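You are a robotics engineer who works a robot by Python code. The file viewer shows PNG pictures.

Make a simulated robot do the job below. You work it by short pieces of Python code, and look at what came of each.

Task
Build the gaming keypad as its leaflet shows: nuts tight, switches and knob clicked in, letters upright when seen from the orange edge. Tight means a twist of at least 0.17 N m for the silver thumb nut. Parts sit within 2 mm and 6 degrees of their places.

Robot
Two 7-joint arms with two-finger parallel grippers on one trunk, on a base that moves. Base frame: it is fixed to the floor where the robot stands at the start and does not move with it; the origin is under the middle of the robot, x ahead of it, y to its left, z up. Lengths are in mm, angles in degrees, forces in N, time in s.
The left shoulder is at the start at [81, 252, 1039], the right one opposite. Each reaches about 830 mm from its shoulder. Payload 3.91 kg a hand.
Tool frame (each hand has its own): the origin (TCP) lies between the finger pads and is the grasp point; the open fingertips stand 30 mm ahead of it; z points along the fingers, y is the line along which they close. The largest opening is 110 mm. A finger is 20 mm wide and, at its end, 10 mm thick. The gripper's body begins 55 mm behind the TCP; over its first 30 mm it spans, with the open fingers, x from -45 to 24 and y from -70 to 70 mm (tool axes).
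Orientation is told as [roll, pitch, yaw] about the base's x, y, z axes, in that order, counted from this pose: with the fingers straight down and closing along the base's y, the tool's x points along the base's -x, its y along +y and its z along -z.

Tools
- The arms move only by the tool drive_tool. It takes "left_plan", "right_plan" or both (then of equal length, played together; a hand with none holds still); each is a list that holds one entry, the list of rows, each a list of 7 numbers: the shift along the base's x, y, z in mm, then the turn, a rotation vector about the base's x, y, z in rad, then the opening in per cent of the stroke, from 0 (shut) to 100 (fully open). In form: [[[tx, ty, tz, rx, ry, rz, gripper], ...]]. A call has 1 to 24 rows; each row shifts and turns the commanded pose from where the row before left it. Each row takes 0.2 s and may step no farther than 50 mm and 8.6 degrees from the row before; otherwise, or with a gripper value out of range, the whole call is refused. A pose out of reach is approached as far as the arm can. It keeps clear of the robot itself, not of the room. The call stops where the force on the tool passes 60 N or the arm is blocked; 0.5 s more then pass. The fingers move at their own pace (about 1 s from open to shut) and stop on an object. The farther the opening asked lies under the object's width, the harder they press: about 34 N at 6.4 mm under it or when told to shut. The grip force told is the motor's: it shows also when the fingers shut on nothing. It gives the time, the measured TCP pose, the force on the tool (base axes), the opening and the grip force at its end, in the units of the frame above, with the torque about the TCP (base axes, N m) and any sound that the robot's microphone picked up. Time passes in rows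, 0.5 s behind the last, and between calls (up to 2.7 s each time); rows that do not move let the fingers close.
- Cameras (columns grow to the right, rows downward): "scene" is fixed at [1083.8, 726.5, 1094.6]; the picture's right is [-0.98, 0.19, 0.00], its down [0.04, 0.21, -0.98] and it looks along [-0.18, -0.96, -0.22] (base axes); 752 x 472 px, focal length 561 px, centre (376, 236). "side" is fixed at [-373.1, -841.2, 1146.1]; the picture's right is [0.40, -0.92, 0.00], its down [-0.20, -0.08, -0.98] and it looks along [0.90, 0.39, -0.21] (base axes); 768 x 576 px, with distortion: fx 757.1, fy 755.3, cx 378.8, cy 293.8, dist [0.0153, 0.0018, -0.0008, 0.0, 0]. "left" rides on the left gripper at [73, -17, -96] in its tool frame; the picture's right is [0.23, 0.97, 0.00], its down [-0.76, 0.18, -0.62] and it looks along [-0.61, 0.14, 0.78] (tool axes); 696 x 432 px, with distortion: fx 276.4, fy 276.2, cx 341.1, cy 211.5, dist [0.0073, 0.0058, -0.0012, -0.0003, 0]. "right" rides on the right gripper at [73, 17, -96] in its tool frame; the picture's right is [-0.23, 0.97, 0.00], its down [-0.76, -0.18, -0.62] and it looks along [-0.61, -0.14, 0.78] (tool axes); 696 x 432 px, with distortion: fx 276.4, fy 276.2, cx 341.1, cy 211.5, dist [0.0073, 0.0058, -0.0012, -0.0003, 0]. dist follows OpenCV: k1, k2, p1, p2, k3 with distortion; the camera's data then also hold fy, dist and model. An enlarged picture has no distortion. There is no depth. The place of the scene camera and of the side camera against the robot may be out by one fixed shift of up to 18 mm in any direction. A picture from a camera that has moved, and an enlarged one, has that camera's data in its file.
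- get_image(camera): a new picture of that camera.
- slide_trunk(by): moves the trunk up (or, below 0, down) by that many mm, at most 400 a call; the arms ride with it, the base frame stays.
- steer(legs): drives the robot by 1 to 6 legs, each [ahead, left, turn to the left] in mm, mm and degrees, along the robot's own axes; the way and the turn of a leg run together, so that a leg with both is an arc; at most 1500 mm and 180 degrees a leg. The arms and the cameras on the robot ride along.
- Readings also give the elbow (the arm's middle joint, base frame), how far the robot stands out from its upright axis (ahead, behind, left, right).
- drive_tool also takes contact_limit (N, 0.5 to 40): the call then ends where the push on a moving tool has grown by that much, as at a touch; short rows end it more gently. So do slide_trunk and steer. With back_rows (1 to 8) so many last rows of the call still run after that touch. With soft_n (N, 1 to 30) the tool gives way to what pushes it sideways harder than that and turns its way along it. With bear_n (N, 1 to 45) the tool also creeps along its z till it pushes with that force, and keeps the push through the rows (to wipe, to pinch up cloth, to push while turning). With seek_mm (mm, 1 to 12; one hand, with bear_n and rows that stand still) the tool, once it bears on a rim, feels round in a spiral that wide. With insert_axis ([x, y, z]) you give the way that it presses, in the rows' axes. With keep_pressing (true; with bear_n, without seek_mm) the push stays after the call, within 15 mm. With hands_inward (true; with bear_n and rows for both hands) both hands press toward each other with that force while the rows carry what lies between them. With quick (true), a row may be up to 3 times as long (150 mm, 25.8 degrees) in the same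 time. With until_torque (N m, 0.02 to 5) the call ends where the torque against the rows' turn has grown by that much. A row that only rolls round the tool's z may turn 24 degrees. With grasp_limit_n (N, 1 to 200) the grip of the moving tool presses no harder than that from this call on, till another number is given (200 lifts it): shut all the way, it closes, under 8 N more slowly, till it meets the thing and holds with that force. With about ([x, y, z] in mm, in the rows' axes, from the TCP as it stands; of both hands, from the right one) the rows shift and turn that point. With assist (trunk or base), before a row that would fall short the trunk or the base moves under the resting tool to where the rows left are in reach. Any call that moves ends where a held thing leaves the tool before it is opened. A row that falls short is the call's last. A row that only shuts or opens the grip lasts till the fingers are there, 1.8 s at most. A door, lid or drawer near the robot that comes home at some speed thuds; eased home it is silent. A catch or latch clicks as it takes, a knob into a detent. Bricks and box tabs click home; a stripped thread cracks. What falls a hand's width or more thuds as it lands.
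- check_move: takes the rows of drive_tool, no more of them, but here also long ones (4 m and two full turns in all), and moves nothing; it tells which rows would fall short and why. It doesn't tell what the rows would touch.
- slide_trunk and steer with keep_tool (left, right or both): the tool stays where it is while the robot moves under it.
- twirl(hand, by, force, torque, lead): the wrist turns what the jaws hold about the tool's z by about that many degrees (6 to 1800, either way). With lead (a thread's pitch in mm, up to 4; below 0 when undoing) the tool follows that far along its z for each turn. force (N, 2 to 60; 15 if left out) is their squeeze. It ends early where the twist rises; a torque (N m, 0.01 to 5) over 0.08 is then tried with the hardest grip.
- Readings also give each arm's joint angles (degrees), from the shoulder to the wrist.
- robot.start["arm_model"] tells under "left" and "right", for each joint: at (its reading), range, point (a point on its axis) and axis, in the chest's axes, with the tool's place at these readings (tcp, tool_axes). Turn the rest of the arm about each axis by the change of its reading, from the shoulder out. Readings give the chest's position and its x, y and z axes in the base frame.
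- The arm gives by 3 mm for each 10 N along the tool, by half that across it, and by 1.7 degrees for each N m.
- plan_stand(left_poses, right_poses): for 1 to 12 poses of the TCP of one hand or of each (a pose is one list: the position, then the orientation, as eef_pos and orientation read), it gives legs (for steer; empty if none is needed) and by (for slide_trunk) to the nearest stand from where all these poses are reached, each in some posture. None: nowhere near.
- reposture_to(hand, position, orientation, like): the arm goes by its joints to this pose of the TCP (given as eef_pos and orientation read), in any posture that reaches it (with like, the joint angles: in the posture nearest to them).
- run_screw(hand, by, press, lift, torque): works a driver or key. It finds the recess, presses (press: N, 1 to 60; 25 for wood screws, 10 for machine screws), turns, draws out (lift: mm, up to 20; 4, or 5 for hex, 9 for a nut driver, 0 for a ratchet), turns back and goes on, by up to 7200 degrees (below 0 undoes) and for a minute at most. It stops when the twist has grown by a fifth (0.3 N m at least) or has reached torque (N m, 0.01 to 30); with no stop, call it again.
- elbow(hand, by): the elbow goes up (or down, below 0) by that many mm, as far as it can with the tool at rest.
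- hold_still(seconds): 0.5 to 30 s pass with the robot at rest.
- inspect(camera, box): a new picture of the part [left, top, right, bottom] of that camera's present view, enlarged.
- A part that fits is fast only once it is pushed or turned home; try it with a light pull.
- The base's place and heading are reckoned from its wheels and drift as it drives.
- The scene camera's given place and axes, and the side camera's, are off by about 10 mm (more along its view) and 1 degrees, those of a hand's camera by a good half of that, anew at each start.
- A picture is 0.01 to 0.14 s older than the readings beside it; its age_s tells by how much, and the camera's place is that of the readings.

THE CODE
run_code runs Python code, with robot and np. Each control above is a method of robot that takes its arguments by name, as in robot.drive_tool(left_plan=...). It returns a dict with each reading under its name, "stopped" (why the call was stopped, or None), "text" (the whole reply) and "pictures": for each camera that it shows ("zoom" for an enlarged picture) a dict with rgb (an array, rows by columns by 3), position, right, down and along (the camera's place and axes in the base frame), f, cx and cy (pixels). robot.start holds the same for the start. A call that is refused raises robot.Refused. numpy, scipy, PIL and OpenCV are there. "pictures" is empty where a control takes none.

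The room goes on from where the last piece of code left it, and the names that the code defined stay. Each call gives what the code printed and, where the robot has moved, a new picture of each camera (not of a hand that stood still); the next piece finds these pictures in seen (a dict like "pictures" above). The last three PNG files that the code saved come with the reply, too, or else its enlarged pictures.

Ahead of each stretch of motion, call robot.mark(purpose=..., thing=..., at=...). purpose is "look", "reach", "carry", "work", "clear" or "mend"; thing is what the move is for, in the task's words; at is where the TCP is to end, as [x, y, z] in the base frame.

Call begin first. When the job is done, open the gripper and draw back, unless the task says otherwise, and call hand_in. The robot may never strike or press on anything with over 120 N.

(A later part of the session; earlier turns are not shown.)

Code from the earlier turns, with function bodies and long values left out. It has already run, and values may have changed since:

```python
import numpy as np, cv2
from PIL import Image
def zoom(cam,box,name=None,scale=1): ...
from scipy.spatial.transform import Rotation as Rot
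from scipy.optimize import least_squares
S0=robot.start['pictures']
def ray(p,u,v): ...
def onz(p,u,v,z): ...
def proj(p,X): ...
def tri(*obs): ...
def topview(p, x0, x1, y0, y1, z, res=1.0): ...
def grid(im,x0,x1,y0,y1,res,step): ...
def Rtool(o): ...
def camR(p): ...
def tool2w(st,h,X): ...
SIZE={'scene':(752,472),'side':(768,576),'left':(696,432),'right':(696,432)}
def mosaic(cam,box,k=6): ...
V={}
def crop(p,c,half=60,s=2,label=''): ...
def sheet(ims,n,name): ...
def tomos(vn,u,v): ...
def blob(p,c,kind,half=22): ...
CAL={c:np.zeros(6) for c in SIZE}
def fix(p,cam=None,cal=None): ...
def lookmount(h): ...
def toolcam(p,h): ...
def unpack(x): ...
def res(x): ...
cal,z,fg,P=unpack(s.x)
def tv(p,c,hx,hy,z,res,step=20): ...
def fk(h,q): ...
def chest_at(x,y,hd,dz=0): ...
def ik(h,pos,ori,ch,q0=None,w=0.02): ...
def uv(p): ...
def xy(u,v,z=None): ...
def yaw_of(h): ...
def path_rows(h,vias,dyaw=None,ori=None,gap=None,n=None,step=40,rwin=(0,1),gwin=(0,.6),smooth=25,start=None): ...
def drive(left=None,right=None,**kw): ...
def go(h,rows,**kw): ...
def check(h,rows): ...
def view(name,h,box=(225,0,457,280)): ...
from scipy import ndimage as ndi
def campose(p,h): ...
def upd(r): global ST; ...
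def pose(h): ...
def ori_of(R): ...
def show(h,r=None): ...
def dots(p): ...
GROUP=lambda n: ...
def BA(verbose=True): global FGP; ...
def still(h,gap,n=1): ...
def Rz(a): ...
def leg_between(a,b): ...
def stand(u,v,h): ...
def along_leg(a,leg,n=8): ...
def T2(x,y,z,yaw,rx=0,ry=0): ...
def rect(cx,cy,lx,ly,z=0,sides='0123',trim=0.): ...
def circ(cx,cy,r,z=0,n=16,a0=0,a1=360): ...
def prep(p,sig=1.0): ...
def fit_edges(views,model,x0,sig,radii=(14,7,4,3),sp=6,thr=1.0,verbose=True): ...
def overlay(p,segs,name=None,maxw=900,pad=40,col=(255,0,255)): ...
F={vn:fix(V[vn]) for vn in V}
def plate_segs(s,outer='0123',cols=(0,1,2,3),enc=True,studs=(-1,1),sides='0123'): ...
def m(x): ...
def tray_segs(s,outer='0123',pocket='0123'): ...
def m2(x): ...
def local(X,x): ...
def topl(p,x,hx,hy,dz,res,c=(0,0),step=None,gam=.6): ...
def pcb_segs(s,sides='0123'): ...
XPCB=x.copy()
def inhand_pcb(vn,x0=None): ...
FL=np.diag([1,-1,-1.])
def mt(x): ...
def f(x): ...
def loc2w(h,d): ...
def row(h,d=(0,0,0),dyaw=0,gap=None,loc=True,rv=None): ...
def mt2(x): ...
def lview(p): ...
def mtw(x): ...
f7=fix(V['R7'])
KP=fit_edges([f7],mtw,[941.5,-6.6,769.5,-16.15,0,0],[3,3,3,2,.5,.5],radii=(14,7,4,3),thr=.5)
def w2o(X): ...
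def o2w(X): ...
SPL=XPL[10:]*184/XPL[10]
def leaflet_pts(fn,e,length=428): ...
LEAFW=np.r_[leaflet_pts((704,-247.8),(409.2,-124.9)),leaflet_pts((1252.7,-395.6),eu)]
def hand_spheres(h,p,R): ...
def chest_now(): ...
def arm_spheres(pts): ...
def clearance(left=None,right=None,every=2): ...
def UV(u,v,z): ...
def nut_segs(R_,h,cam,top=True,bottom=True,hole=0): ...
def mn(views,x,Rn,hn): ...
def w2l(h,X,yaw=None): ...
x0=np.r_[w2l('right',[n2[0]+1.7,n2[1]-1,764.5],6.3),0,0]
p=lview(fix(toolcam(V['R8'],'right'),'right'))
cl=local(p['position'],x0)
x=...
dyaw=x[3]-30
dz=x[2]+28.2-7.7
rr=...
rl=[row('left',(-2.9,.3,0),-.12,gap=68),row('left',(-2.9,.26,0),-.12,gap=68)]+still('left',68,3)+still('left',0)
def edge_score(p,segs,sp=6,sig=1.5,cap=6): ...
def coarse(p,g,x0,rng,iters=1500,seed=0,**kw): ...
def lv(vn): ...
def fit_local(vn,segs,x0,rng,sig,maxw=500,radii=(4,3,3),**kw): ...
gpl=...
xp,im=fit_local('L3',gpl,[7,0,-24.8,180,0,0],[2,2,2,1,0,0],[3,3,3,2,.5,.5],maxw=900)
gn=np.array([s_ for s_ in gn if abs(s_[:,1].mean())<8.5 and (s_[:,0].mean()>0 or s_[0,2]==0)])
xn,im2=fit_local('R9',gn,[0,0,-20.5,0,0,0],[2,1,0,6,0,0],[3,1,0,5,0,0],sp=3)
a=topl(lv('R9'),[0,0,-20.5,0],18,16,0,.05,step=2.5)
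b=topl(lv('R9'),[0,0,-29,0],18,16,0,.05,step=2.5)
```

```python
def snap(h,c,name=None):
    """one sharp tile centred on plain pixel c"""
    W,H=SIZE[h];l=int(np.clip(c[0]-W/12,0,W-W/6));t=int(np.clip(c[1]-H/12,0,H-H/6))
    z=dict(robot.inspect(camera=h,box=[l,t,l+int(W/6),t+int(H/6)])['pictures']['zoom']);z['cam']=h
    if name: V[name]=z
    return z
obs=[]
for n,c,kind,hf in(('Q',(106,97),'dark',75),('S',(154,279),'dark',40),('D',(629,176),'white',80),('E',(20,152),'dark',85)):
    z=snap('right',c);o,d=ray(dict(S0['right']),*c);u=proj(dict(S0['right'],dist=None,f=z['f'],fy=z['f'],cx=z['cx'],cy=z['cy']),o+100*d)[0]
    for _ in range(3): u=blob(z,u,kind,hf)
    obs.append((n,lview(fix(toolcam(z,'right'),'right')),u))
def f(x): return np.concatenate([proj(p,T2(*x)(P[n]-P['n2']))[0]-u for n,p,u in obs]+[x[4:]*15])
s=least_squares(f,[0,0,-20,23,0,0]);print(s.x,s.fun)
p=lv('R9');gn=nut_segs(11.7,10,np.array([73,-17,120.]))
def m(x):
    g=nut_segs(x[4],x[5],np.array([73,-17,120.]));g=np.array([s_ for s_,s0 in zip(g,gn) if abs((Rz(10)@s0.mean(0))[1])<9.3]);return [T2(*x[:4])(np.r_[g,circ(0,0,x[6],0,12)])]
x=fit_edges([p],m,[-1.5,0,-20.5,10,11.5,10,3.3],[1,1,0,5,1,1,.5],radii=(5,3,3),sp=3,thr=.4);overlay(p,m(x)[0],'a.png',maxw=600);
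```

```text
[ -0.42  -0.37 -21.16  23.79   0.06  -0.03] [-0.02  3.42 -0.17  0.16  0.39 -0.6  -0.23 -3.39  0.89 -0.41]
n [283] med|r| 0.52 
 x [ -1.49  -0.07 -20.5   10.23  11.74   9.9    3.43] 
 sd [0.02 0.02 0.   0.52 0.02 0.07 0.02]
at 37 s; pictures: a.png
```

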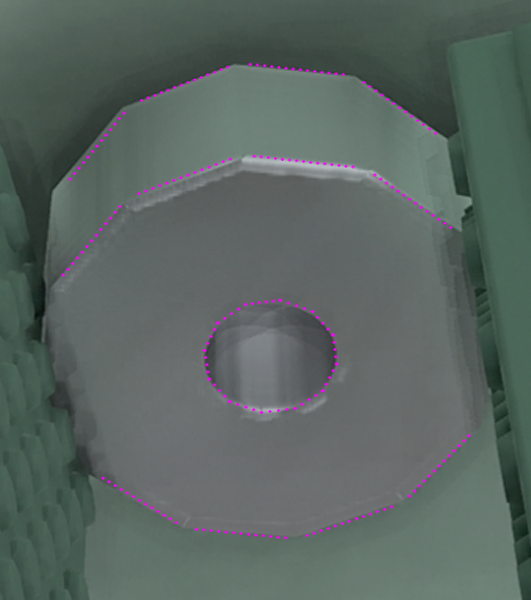

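```python
XN=np.array([-1.6,-0.05,-20.7]);NUT=np.array([11.76,9.92])
def tcp_for(xin,X,yaw):
    """TCP place and tool yaw that put a part held at local pose xin at world place X and yaw"""
    ly=yaw-xin[3];return np.array(X,float)-Rz(ly)@np.array(xin[:3]),ly-180
def turn_to(h,yaw): return (yaw-ori_of(pose(h)[1])[2]+180)%360-180
tg,ty=tcp_for(xp,[KP[0],KP[1],KP[2]+22.5],KP[3]);p0=pose('left')[0];print(tg,ty)
rl=path_rows('left',[p0+[0,0,48],tg+[0,0,22],tg],dyaw=turn_to('left',ty),ori=[0,0,ty],n=12,rwin=(.15,.9),smooth=35)+still('left',0)
clearance(rl)
robot.mark(purpose='carry',thing='plate',at=list(map(float,tg)))
r=go('left',rl)
view('L4','left',(225,0,457,280))
Image.fromarray((255*(V['L4']['rgb']/255)**.6).astype(np.uint8)).resize((1114,1344)).save('a.png')
def sidez(name='c.png',box=(205,305,285,345)):
    z=robot.inspect(camera='side',box=list(box))['pictures']['zoom'];Image.fromarray((255*(z['rgb']/255)**.6).astype(np.uint8)).save(name);return z
sidez();
```

```text
[947.93  -8.63 817.56] -376.2797679079891
clearance {'left': (94, 4, 0), 'right': (125, 0, 15), 'between': (229, 12)} q end {'left': [124.0, 33.0, -97.0, 124.0, -93.0, 84.0, 7.0], 'right': [115.0, 47.0, -89.0, 90.0, -96.0, 85.0, -43.0]}
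left t 40.4 pos [948.23  -6.54 817.57] ori [  0.04   0.27 -16.2 ] F [0.4, -0.4, -0.7] T [-0.01, 0.01, 0.01] gap 57.4 17.5 q [126.6, 33.0, -99.4, 124.4, -92.2, 81.9, 6.7] elbow [1243.7, -97.9, 1051.7] | stopped: None
at 40 s; pictures: scene, left, side, a.png, c.png
```

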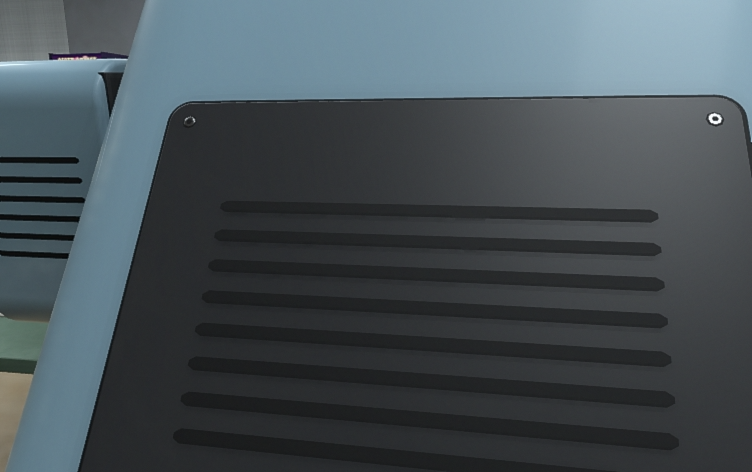

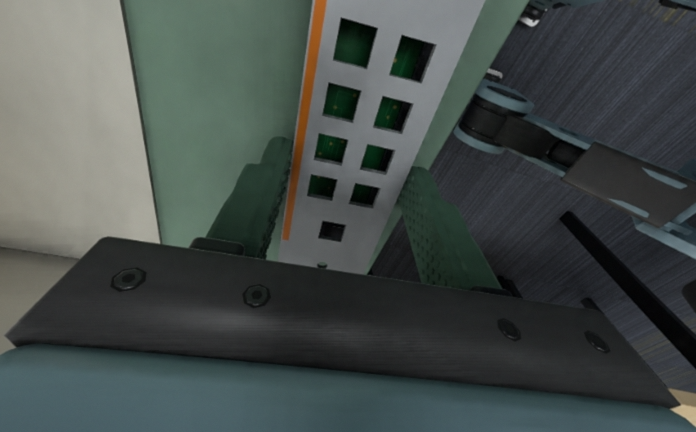

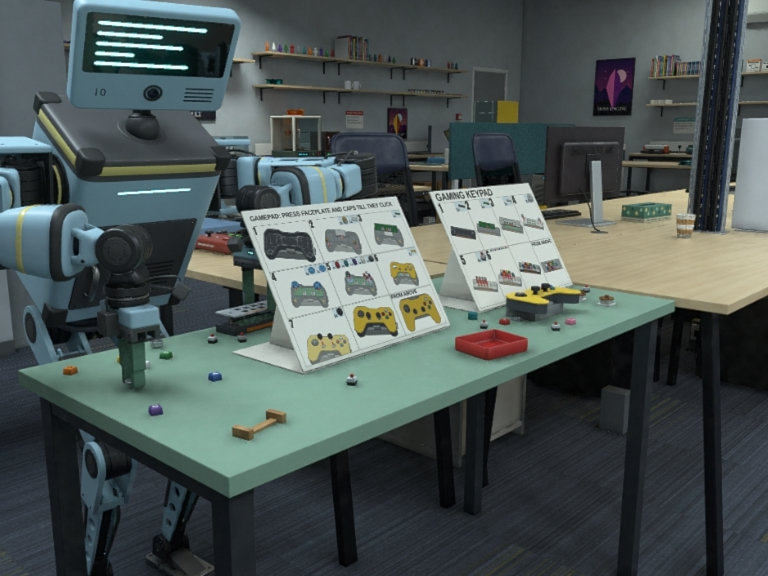

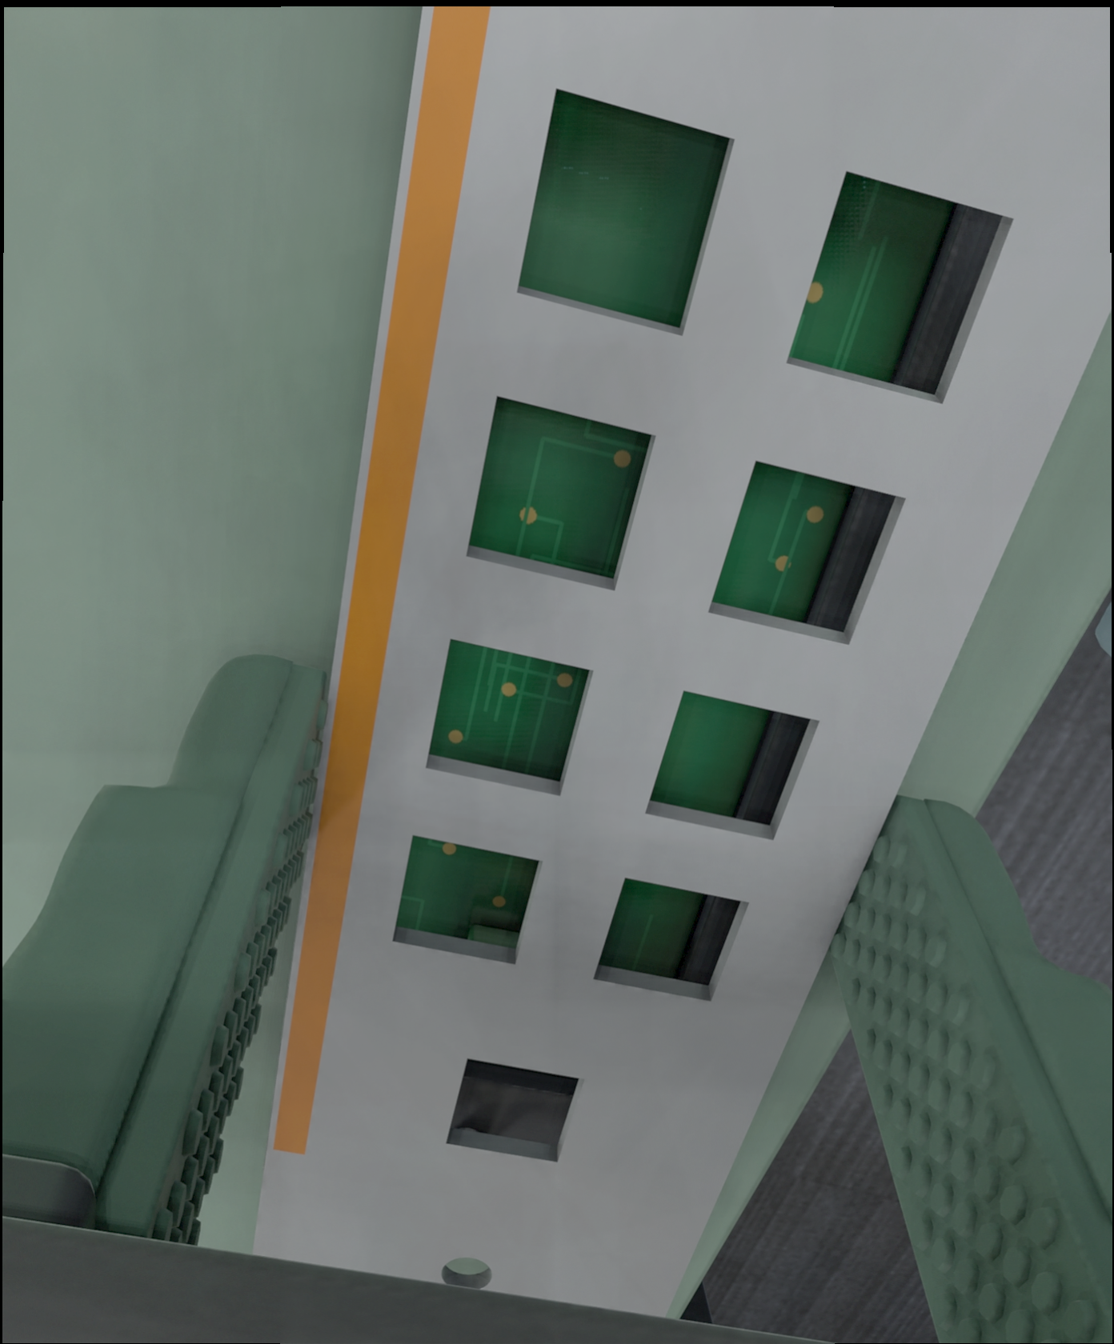

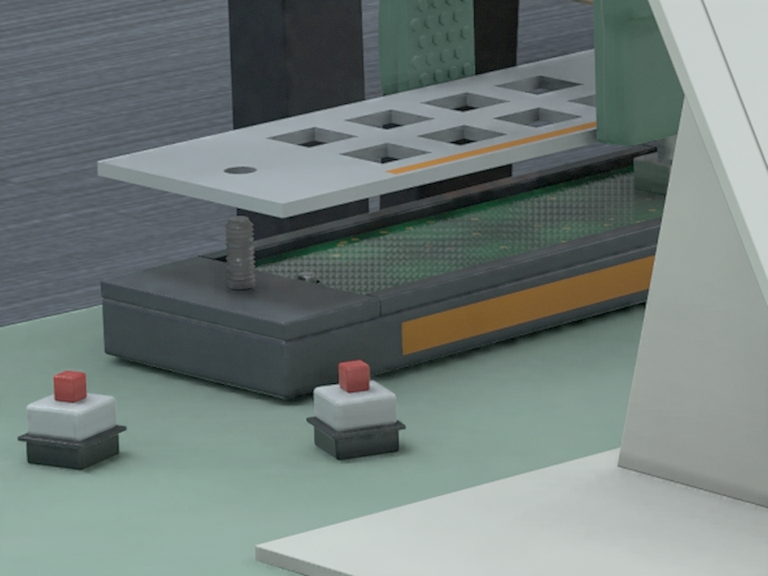

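```python
def dots2(p):
    im=cv2.GaussianBlur(p['rgb'].astype(np.float32),(0,0),1);m=(im[...,0]>1.5*im[...,2]+4)&(im[...,0]>0.9*im[...,1])&(im[...,1]>0.6*im[...,0])
    lab,n=ndi.label(m);out=[]
    for i,sl in enumerate(ndi.find_objects(lab)):
        a=(lab[sl]==i+1).sum()
        if 40<a<900: yy,xx=np.nonzero(lab[sl]==i+1);out.append([xx.mean()+sl[1].start,yy.mean()+sl[0].start,a])
    return np.array(out)
D1=np.array([local(onz(F['R1'],u,v,XPCB[2]),XPCB[:4]) for u,v,a in dots2(V['R1'])])*130/129.77
D1=D1[(abs(D1[:,0])<64)&(abs(D1[:,1])<23)]
def match(p,dd,x0,X,sig,gate=25):
    x=np.array(x0,float)
    for it in range(3):
        q=proj(p,T2(*x)(X));I=[(i,np.argmin(np.linalg.norm(q-d[:2],axis=1))) for i,d in enumerate(dd)];I=[(i,j) for i,j in I if np.linalg.norm(q[j]-dd[i,:2])<(gate if it==0 else 5)]
        s=least_squares(lambda x:np.r_[(proj(p,T2(*x)(X[[j for i,j in I]]))-dd[[i for i,j in I],:2]).ravel(),(x-x0)/sig],x,loss='soft_l1');x=s.x
    print(len(I),'dots',x,'med',np.median(abs(s.fun)));return x
xb=match(f7,dots2(V['R7']),KP-[0,0,1.5,0,0,0],D1,np.array([3,3,3,2,.1,.1]));pcb_in_tray=np.r_[local(xb[:3],KP[:4]),xb[3]-KP[3]];print('board in tray',pcb_in_tray)
DT=T2(*pcb_in_tray)(D1)
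xt=match(lv('L4'),dots2(V['L4']),np.r_[w2l('left',KP[:3],KP[3]),.14,-.06]%[1e9,1e9,1e9,360,1e9,1e9] if False else np.r_[w2l('left',KP[:3]),180.1,.14,-.06],DT,np.array([3,3,3,2,.15,.15]),gate=40)
xp,im=fit_local('L4',gpl,xp,None,[3,3,3,2,.5,.5])
print('delta',xt-xp)
```

```text
25 dots [941.2   -7.43 768.06 -16.39  -0.11  -0.12] med 0.11156995750008036
board in tray [-0.26 -0.39 -2.11 -0.24]
10 dots [  8.65   2.13 -49.18 180.15   0.1   -0.11] med 0.22274956008237032
L4 fit [  6.53   0.33 -24.89 180.12   0.11  -0.05] score 0.98
delta [  2.13   1.8  -24.29   0.03  -0.    -0.06]
at 40 s; pictures: none, as the robot has not moved
```

```python
rows=[row('left',(2.0,1.7,-3),.03),row('left',(0,0,-3))]+[row('left',(0,0,-3))]*4+[row('left',(0,0,-1.5))]*3
r=go('left',rows,contact_limit=4)
view('L5','left',(225,0,457,280))
xt=match(lv('L5'),dots2(V['L5']),[6.5,.3,-29,180.1,.14,-.06],DT,np.array([3,3,3,2,.15,.15]),gate=40)
xp,im=fit_local('L5',gpl,xp,None,[3,3,3,2,.5,.5]);print('delta',xt-xp);sidez();
```

```text
STOPPED stopped in row 4 (left hand): the force on the tool changed by as much as was asked; the commanded pose now lies on the row's line, as far along as the tool got
left t 41.7 pos [945.88  -8.71 811.01] ori [  0.08   0.25 -16.2 ] F [-0.3, 0.0, 0.3] T [0.02, -0.02, 0.0] gap 57.4 16.8 q [125.8, 32.7, -99.8, 123.6, -93.1, 81.5, 6.4] elbow [1237.3, -96.2, 1048.0] | stopped: stopped in row 4 (left hand): the force on the tool changed by as much as was asked; the commanded pose now lies on the row's line, as far along as the tool got
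1 dots [  5.01   1.57 -28.18 180.04   0.14  -0.06] med 0.023422539809857312
L5 fit [  6.54   0.32 -24.92 180.14   0.07  -0.36] score 0.98
delta [-1.53  1.25 -3.26 -0.1   0.07  0.3 ]
at 42 s; pictures: scene, left, side, c.png
```

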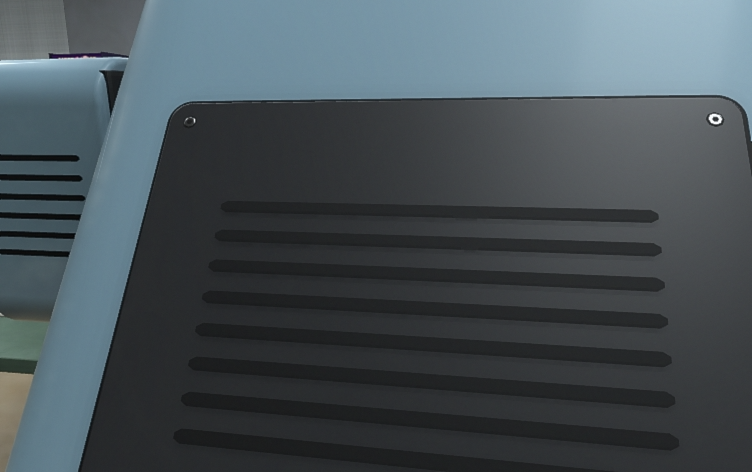

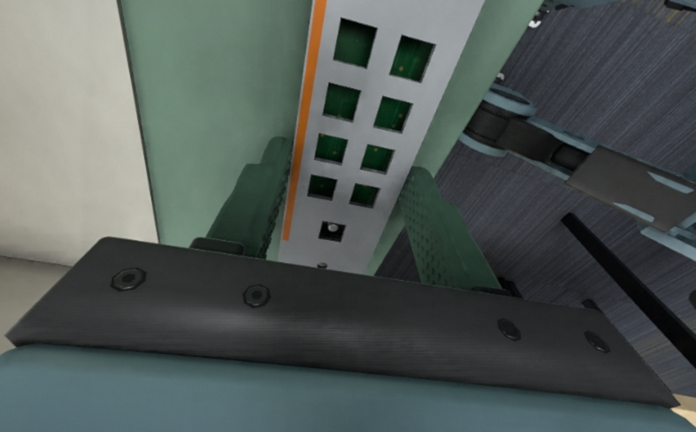

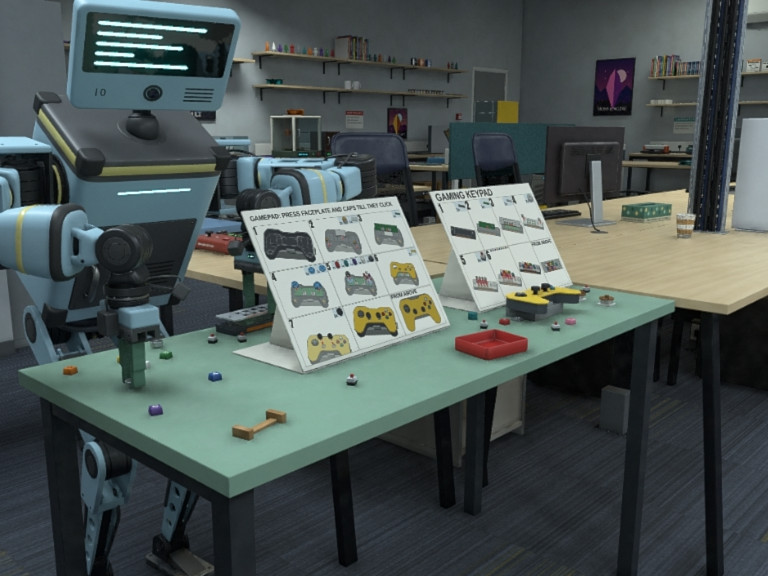

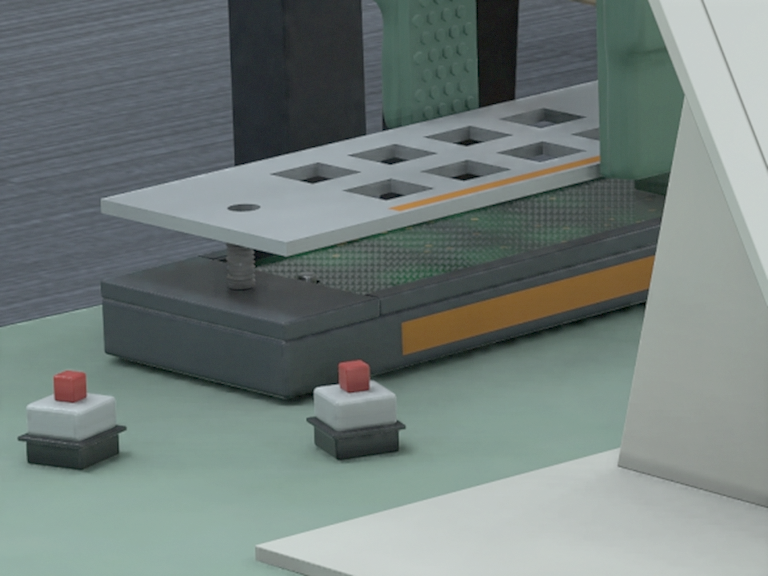

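```python
xt=match(lv('L5'),dots2(V['L5']),[6.5,.3,-42,180.1,.14,-.06],DT,np.array([3,3,3,2,.15,.15]),gate=40);print(xt-xp)
p=lv('L5')
Image.fromarray(np.vstack([topl(p,xt,100,30,0,.125,step=5,gam=.5)])).save('a.png')
z=snap('left',(323,250));Image.fromarray((255*(z['rgb']/255)**.6).astype(np.uint8)).resize((1392,868),Image.BICUBIC).save('b.png')
```

```text
9 dots [  7.    -0.5  -42.38 180.2    0.12  -0.17] med 0.27039611383301465
[  0.46  -0.82 -17.45   0.06   0.05   0.19]
at 42 s; pictures: a.png, b.png
```

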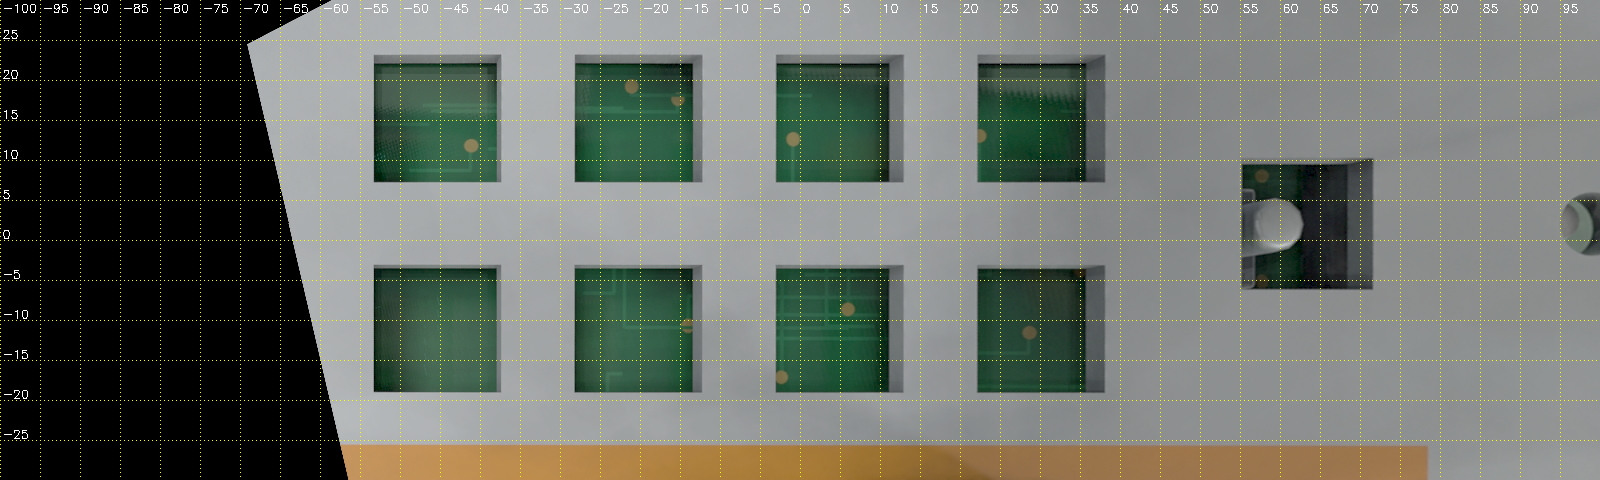

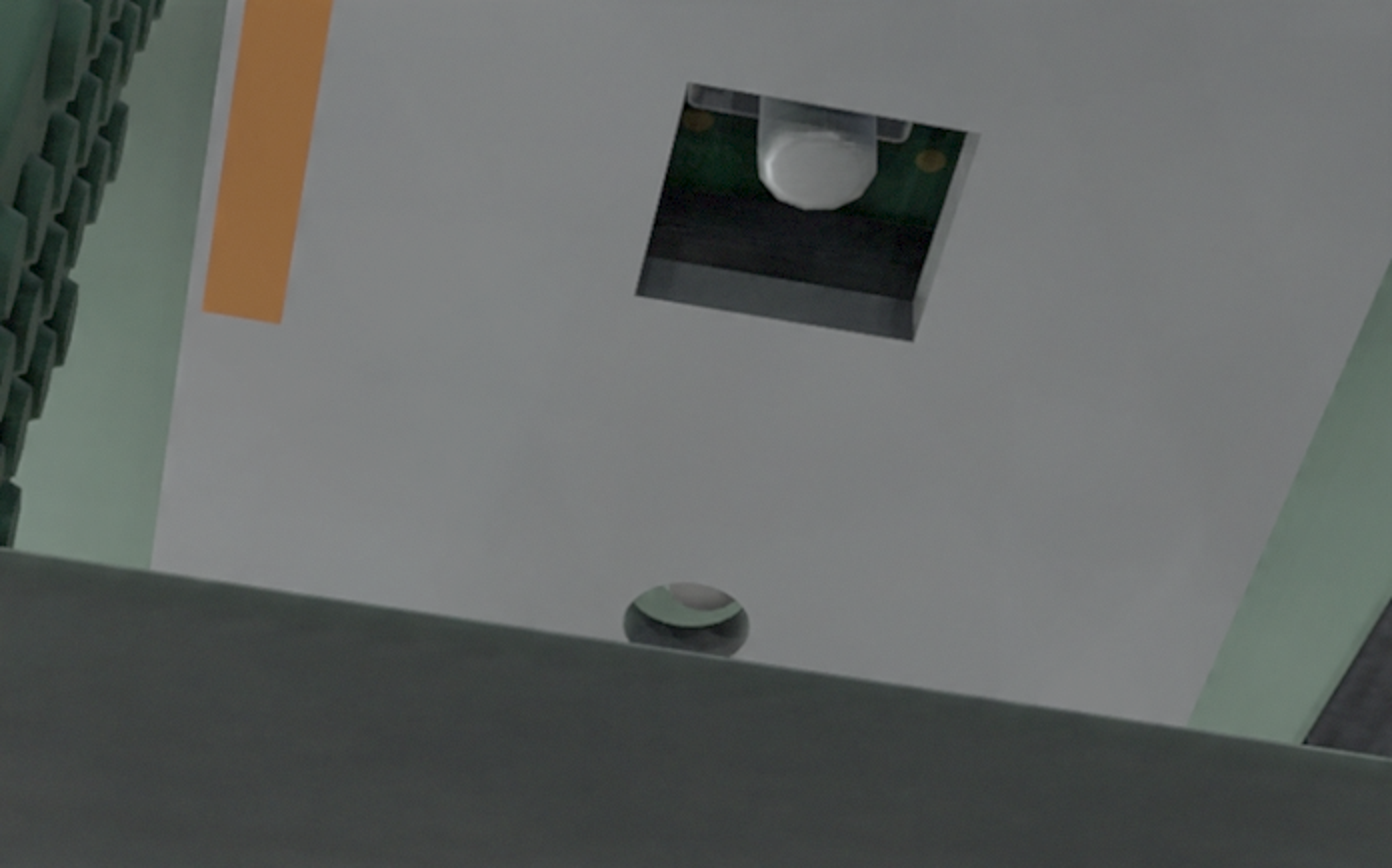

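```python
rows=[row('left',(.46,-.82,.5),.06),row('left',(0,0,-1)),row('left',(0,0,-1.5))]+[row('left',(0,0,-3))]*3+[row('left',(0,0,-1.5))]*3
r=go('left',rows,contact_limit=4)
view('L6','left',(225,0,457,280))
dz=pose('left')[0][2]-811.0
xt=match(lv('L6'),dots2(V['L6']),[6.5,.3,-42.4-dz,180.1,.14,-.06],DT,np.array([3,3,3,2,.15,.15]),gate=40)
xp,im=fit_local('L6',gpl,xp,None,[3,3,3,2,.5,.5]);print('delta',xt-xp);sidez();
```

```text
left t 43.7 pos [946.04  -8.77 797.65] ori [  0.06   0.21 -16.14] F [1.2, -0.3, 2.2] T [0.05, 0.03, 0.01] gap 57.4 17.0 q [124.2, 32.3, -100.8, 123.1, -95.3, 80.6, 6.6] elbow [1237.1, -99.0, 1036.0] | stopped: None
7 dots [  6.41  -0.27 -27.35 180.33   0.11  -0.07] med 0.3050427295600002
L6 fit [  6.54   0.32 -24.93 180.14   0.08  -0.4 ] score 0.97
delta [-0.13 -0.58 -2.42  0.19  0.03  0.34]
at 44 s; pictures: scene, left, side, c.png
```

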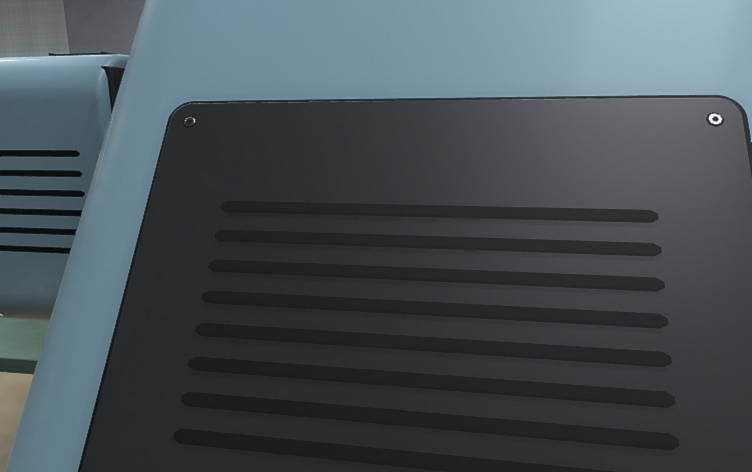

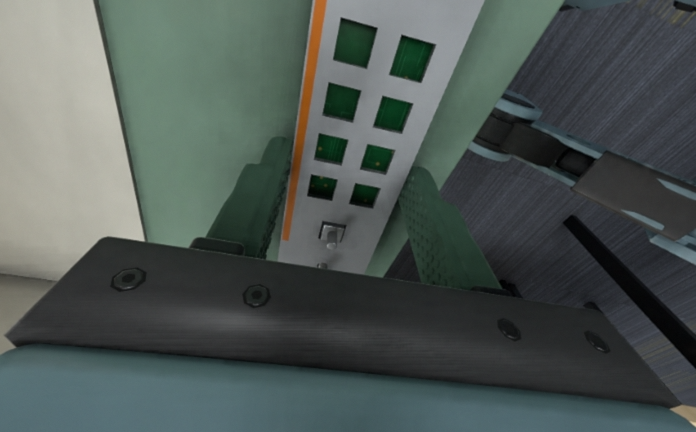

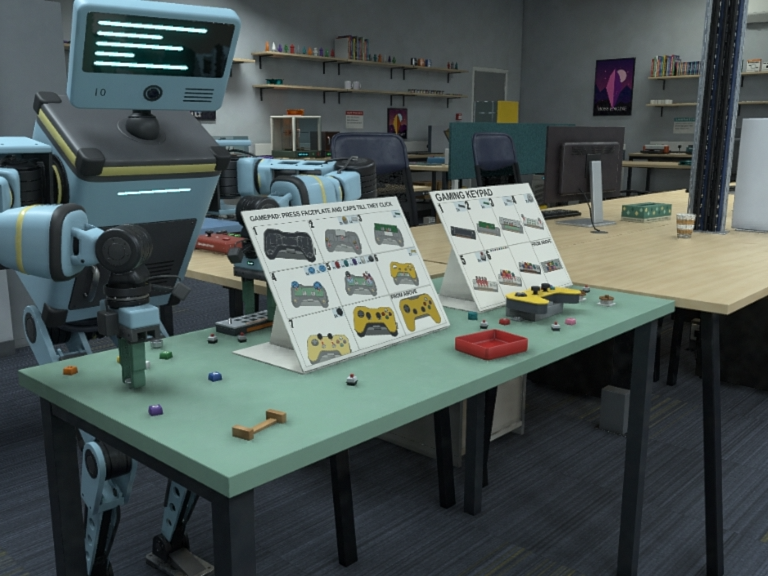

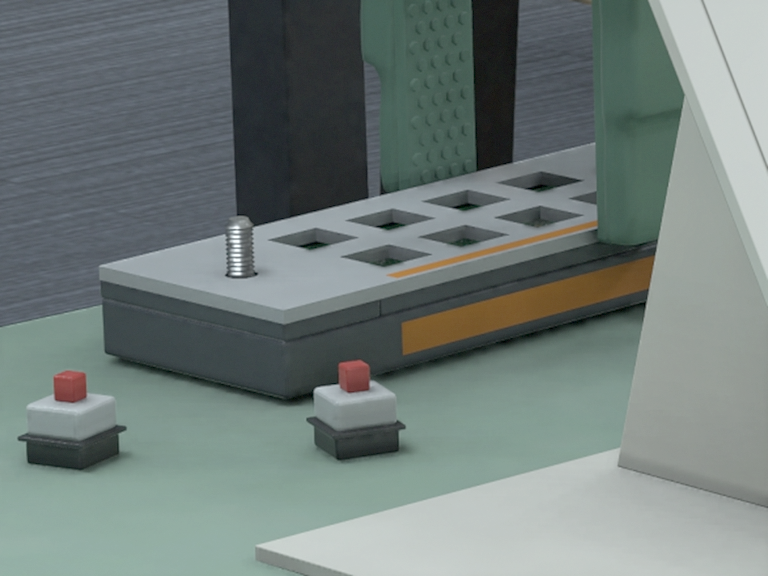

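```python
print('can',uv(o2w(onz(fix(dict(S0['left'],**{k:V['L1'][k] for k in('position','right','down','along')}),'left'),605,270,755))))
pl_,Rl=pose('left');KPL=np.r_[pl_+Rl@(FL@xp[:3]),ori_of(Rl)[2]+180+xp[3]-360];print('plate by left',KPL)
def K(x,y,z,k=None): k=KP if k is None else k;return T2(*k[:4])([x,y,z])
tilt=40;Rh=Rot.from_rotvec(np.radians(tilt)*(Rz(KPL[3])@[0,1,0])).as_matrix()@Rtool([0,0,KPL[3]])
tip=K(70,0,-9,KPL);hold=tip-28.4*Rh[:,2];print(hold)
rl=[row('left',gap=70)]+path_rows('left',[pl_+loc2w('left',[-20,0,3]),hold+[0,0,4],hold],ori=Rh,gap=70,n=10)+[row('left',gap=70)]*3+still('left',0)
tg,ty=tcp_for(np.r_[XN,0],K(-78,0,14.5+3+12.2),KP[3]);p0=pose('right')[0];print(tg,ty)
rr=path_rows('right',[p0+[0,0,55],UV(260,100,845),tg+[0,0,20],tg],dyaw=turn_to('right',ty),ori=[0,0,ty],n=14,rwin=(.15,.9),smooth=45)+still('right',0)
clearance(rl,rr);print(robot.check_move(left_plan=[rl],right_plan=[rr])['text'])
```

```text
can [ 903.91 -298.47  755.  ]
plate by left [939.59  -7.21 772.74 -16.  ]
[1024.43  -31.53  785.5 ]
[868.2   14.18 820.57] -196.15441489909247
clearance {'left': (84, 10, 0), 'right': (71, 4, 15), 'between': (31, 14)} q end {'left': [110.0, 70.0, -97.0, 131.0, -86.0, 42.0, -33.0], 'right': [119.0, 11.0, -91.0, 108.0, -95.0, 90.0, 1.0]}
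every row is in reach
at 44 s; pictures: scene, side
```

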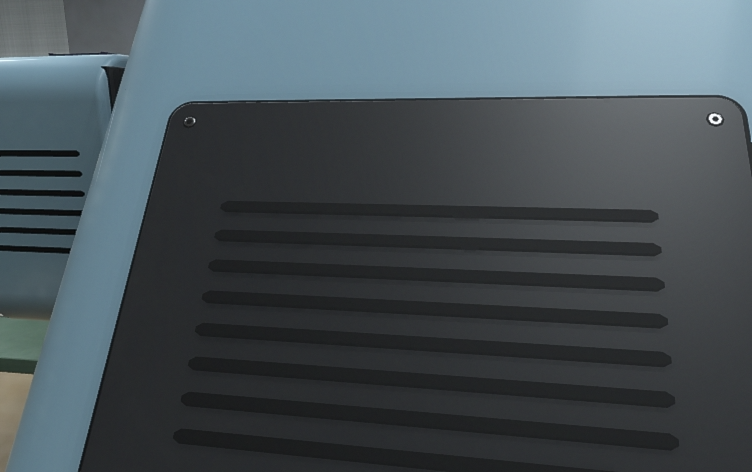

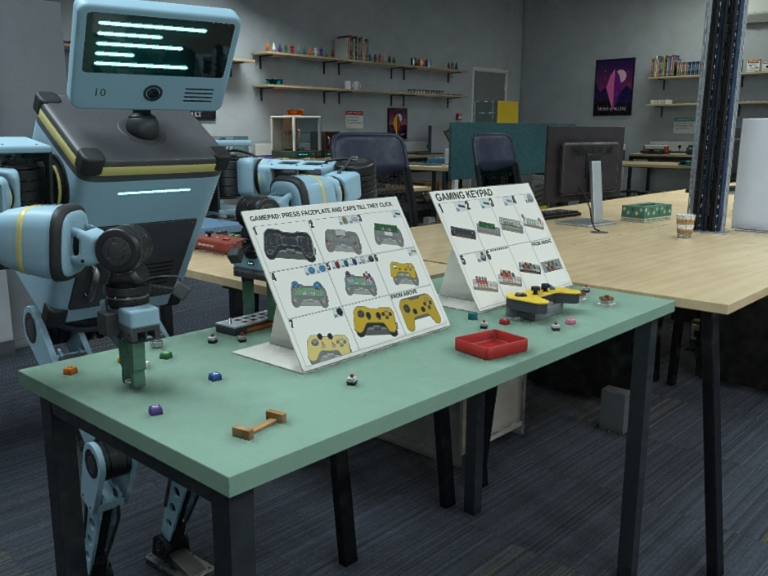

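```python
can=xy(925,-310);LEAFW=np.r_[LEAFW,[[can[0]+36*np.cos(a),can[1]+36*np.sin(a),z] for a in np.linspace(0,6.28,12) for z in np.linspace(755,925,8)]]
c=clearance(rl,rr)
if c['left'][0]>25:
    robot.mark(purpose='carry',thing='silver thumb nut (left hand steadies the tray)',at=list(map(float,tg)))
    r=drive(left=rl,right=rr,grasp_limit_n=25);show('left');show('right')
    view('R10','right',(225,0,457,215))
    Image.fromarray((255*(V['R10']['rgb']/255)**.6).astype(np.uint8)).resize((1114,1032)).save('a.png');sidez()
```

```text
clearance {'left': (84, 10, 0), 'right': (71, 4, 15), 'between': (31, 14)} q end {'left': [110.0, 70.0, -97.0, 131.0, -86.0, 42.0, -33.0], 'right': [119.0, 11.0, -91.0, 108.0, -95.0, 90.0, 1.0]}
left t 48.0 pos [1023.79  -30.13  783.39] ori [ -0.08  39.75 -16.03] F [0.1, -0.2, -0.6] T [0.03, -0.01, -0.02] gap 58.0 20.3 q [107.5, 69.7, -95.2, 130.2, -87.0, 42.6, -32.5] elbow [1435.4, -4.7, 1000.5] | stopped: None
right t 48.0 pos [868.24  13.7  817.91] ori [  0.06   0.06 163.59] F [-0.2, 0.0, 0.7] T [0.0, -0.03, -0.02] gap 21.7 20.6 q [117.4, 11.4, -90.1, 107.6, -95.9, 90.5, 0.9] elbow [582.6, 122.4, 1009.8] | stopped: None
at 48 s; pictures: scene, right, left, side, a.png, c.png
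```

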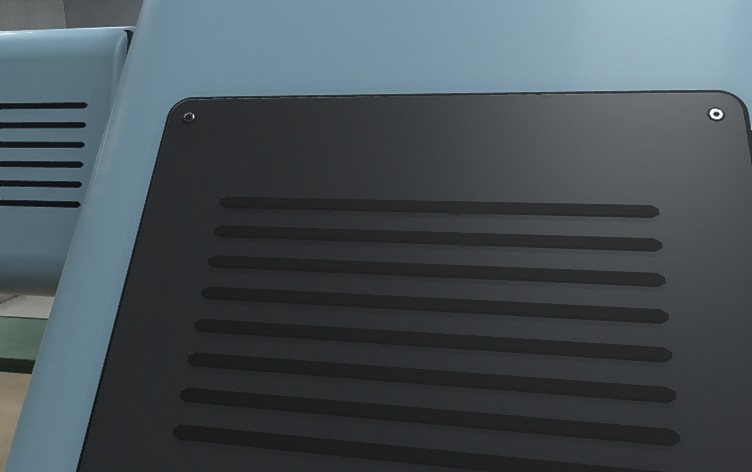

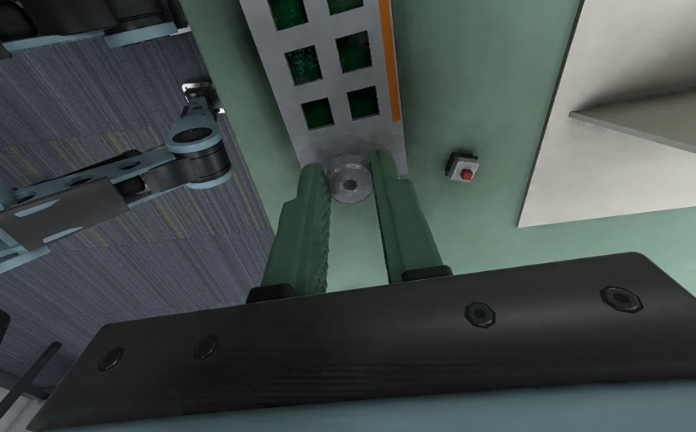

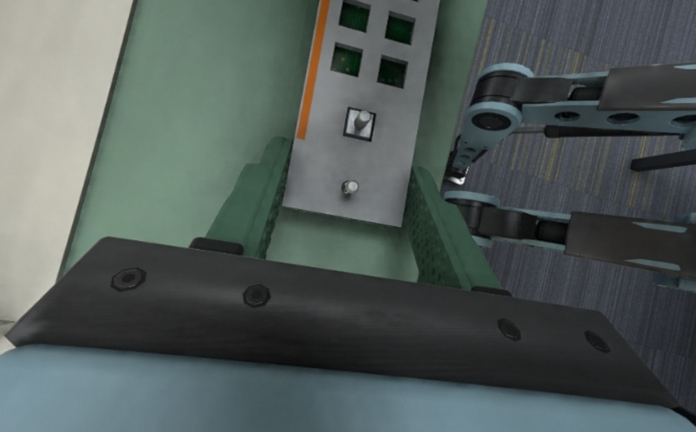

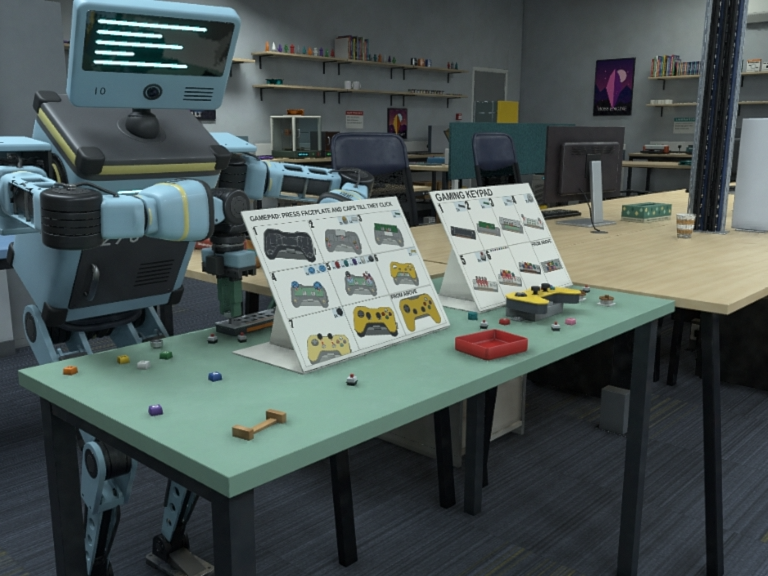

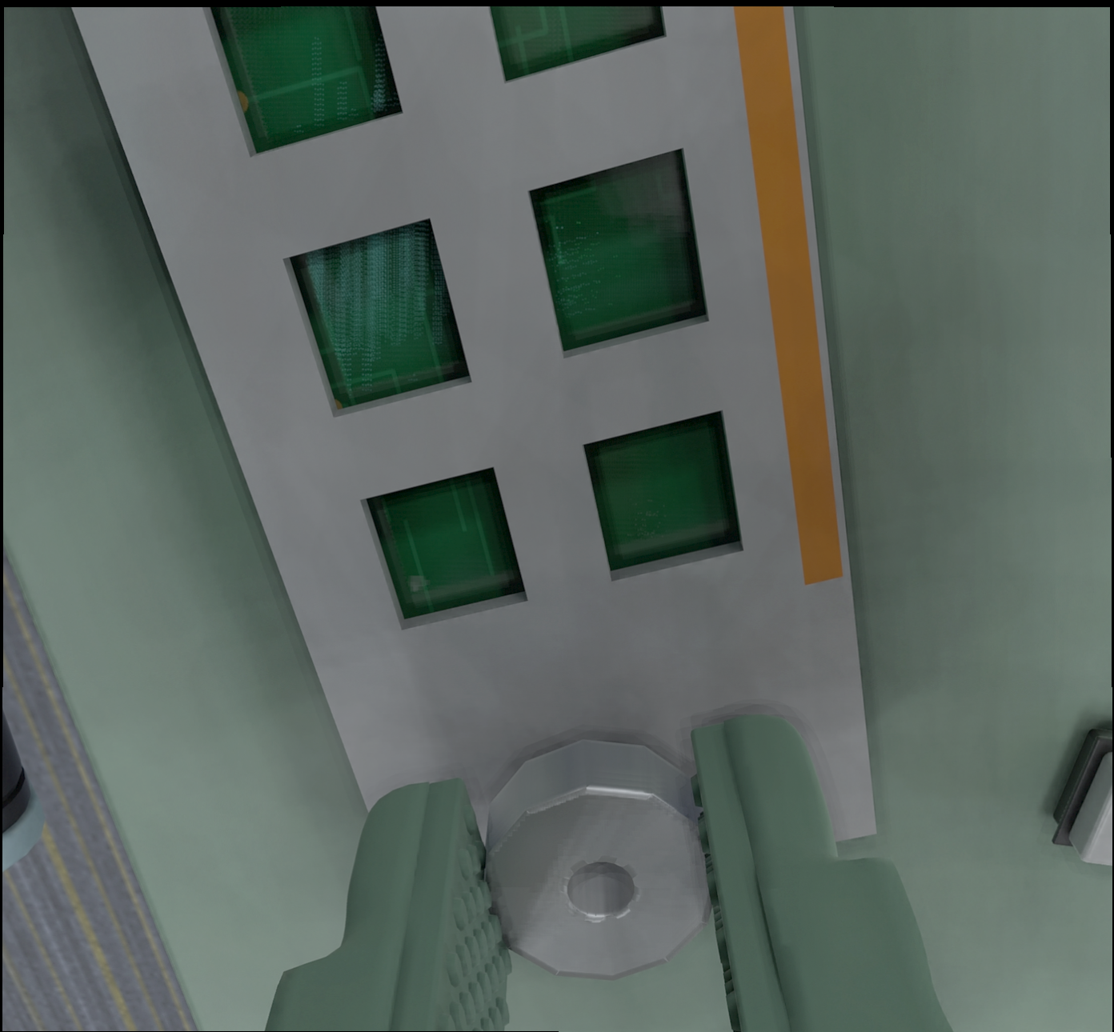

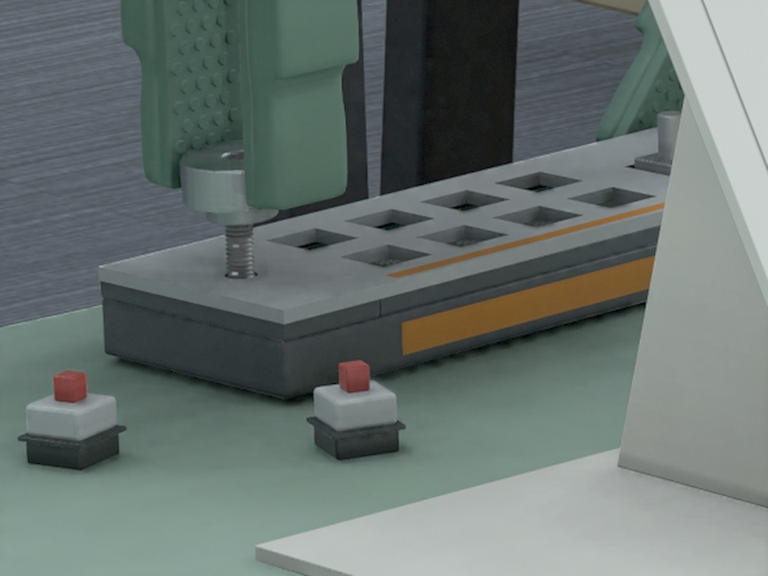

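```python
gp2=np.r_[plate_segs(SPL,studs=(),outer='',cols=(0,1),enc=False),[[[-15,29,0],[-75,29,0]],[[-15,-29,0],[-88,-29,0]]]]
x0=np.r_[w2l('right',K(0,0,3),KP[3]),0,0];x0[3]=(x0[3]+180)%360-180
xq,im=fit_local('R10',gp2,x0,[3,3,3,1,0,0],[3,3,3,2,.3,.3],maxw=700)
def nutfit(vn,x0,h='right'):
    cam=np.array([73,-17 if h=='right' else 17,120.]);g=nut_segs(*NUT,cam)
    g=np.array([s_ for s_ in g if abs((Rz(x0[3])@s_.mean(0))[1])<9.3]);g=np.r_[g,circ(0,0,3.43,0,12)]
    return fit_local(vn,g,x0,[1.5,1,0,8,0,0],[2,1,.3,5,0,0],sp=3,thr=.4)
xn,im2=nutfit('R10',[-1.6,0,-20.7,10,0,0])
stud=T2(*xq)([-78,0,0]);print('stud at plate level',stud,'delta',stud-xn[:3]);sheet([im,im2],2,'a.png')
```

```text
R10 fit [ 74.84  -1.26 -45.18   0.51   0.14  -0.02] score 1.00
R10 fit [ -1.68  -0.03 -20.88  10.33   0.     0.  ] score 0.80
stud at plate level [ -3.16  -1.96 -45.21] delta [ -1.48  -1.93 -24.33]
at 48 s; pictures: a.png
```

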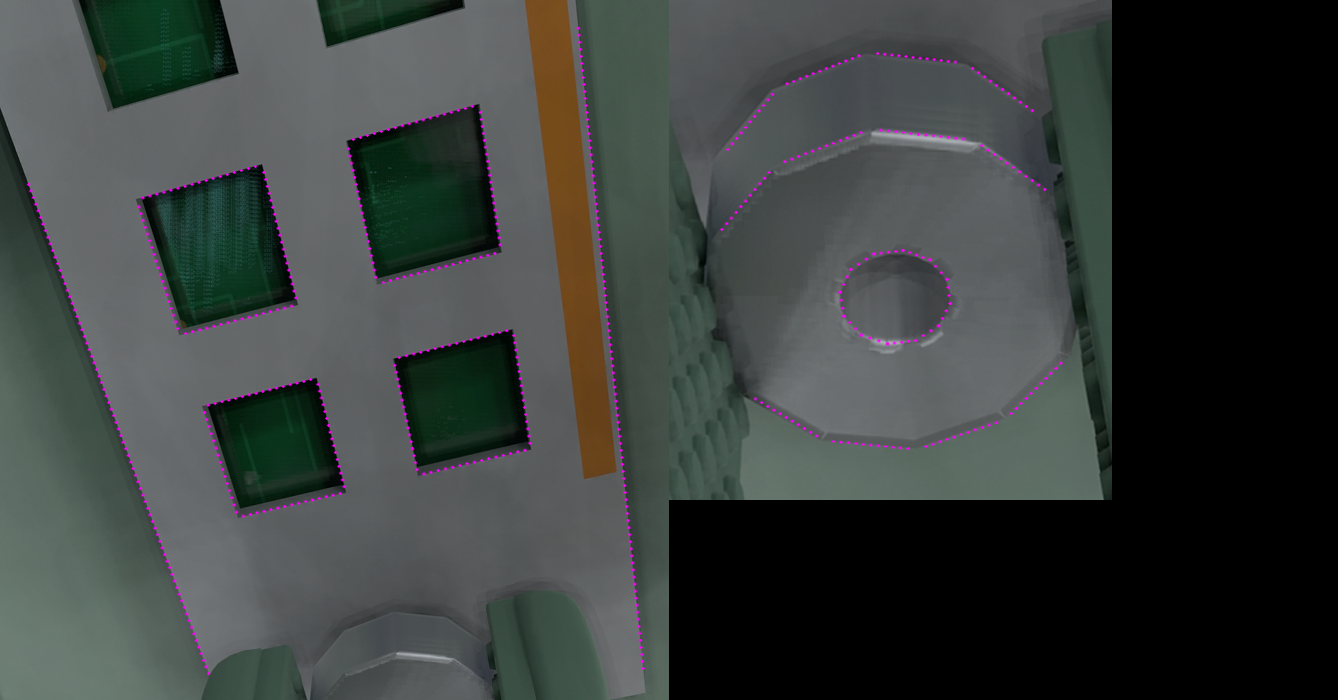

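```python
r=go('right',[row('right',(-1.48,-1.93,.6))])
def stud_delta(vn,h,xq0,xn0,sx,g):
    view(vn,h,(283,0,399,215) if False else (225,0,457,215))
    xq,im=fit_local(vn,g,xq0,[2,2,2,.5,0,0],[3,3,3,2,.3,.3]);xn,im2=nutfit(vn,xn0,h)
    d=T2(*xq)([sx,0,0])-xn[:3];print('delta',d);return xq,xn,d
xq,xn,d=stud_delta('R11','right',xq+[1.5,1.9,-.6,0,0,0],xn,-78,gp2);sidez();
```

```text
right t 48.6 pos [866.88  13.71 819.93] ori [  0.04  -0.03 163.48] F [0.4, 0.1, 0.2] T [0.01, 0.0, 0.0] gap 21.7 20.3 q [117.5, 11.7, -90.0, 107.5, -95.8, 90.6, 0.6] elbow [575.8, 130.7, 1007.7] | stopped: None
R11 fit [ 76.42   0.43 -46.08   0.54   0.13  -0.03] score 1.00
R11 fit [ -1.67  -0.04 -20.85  10.51   0.     0.  ] score 0.76
delta [  0.09  -0.27 -25.26]
at 49 s; pictures: scene, side, c.png
```

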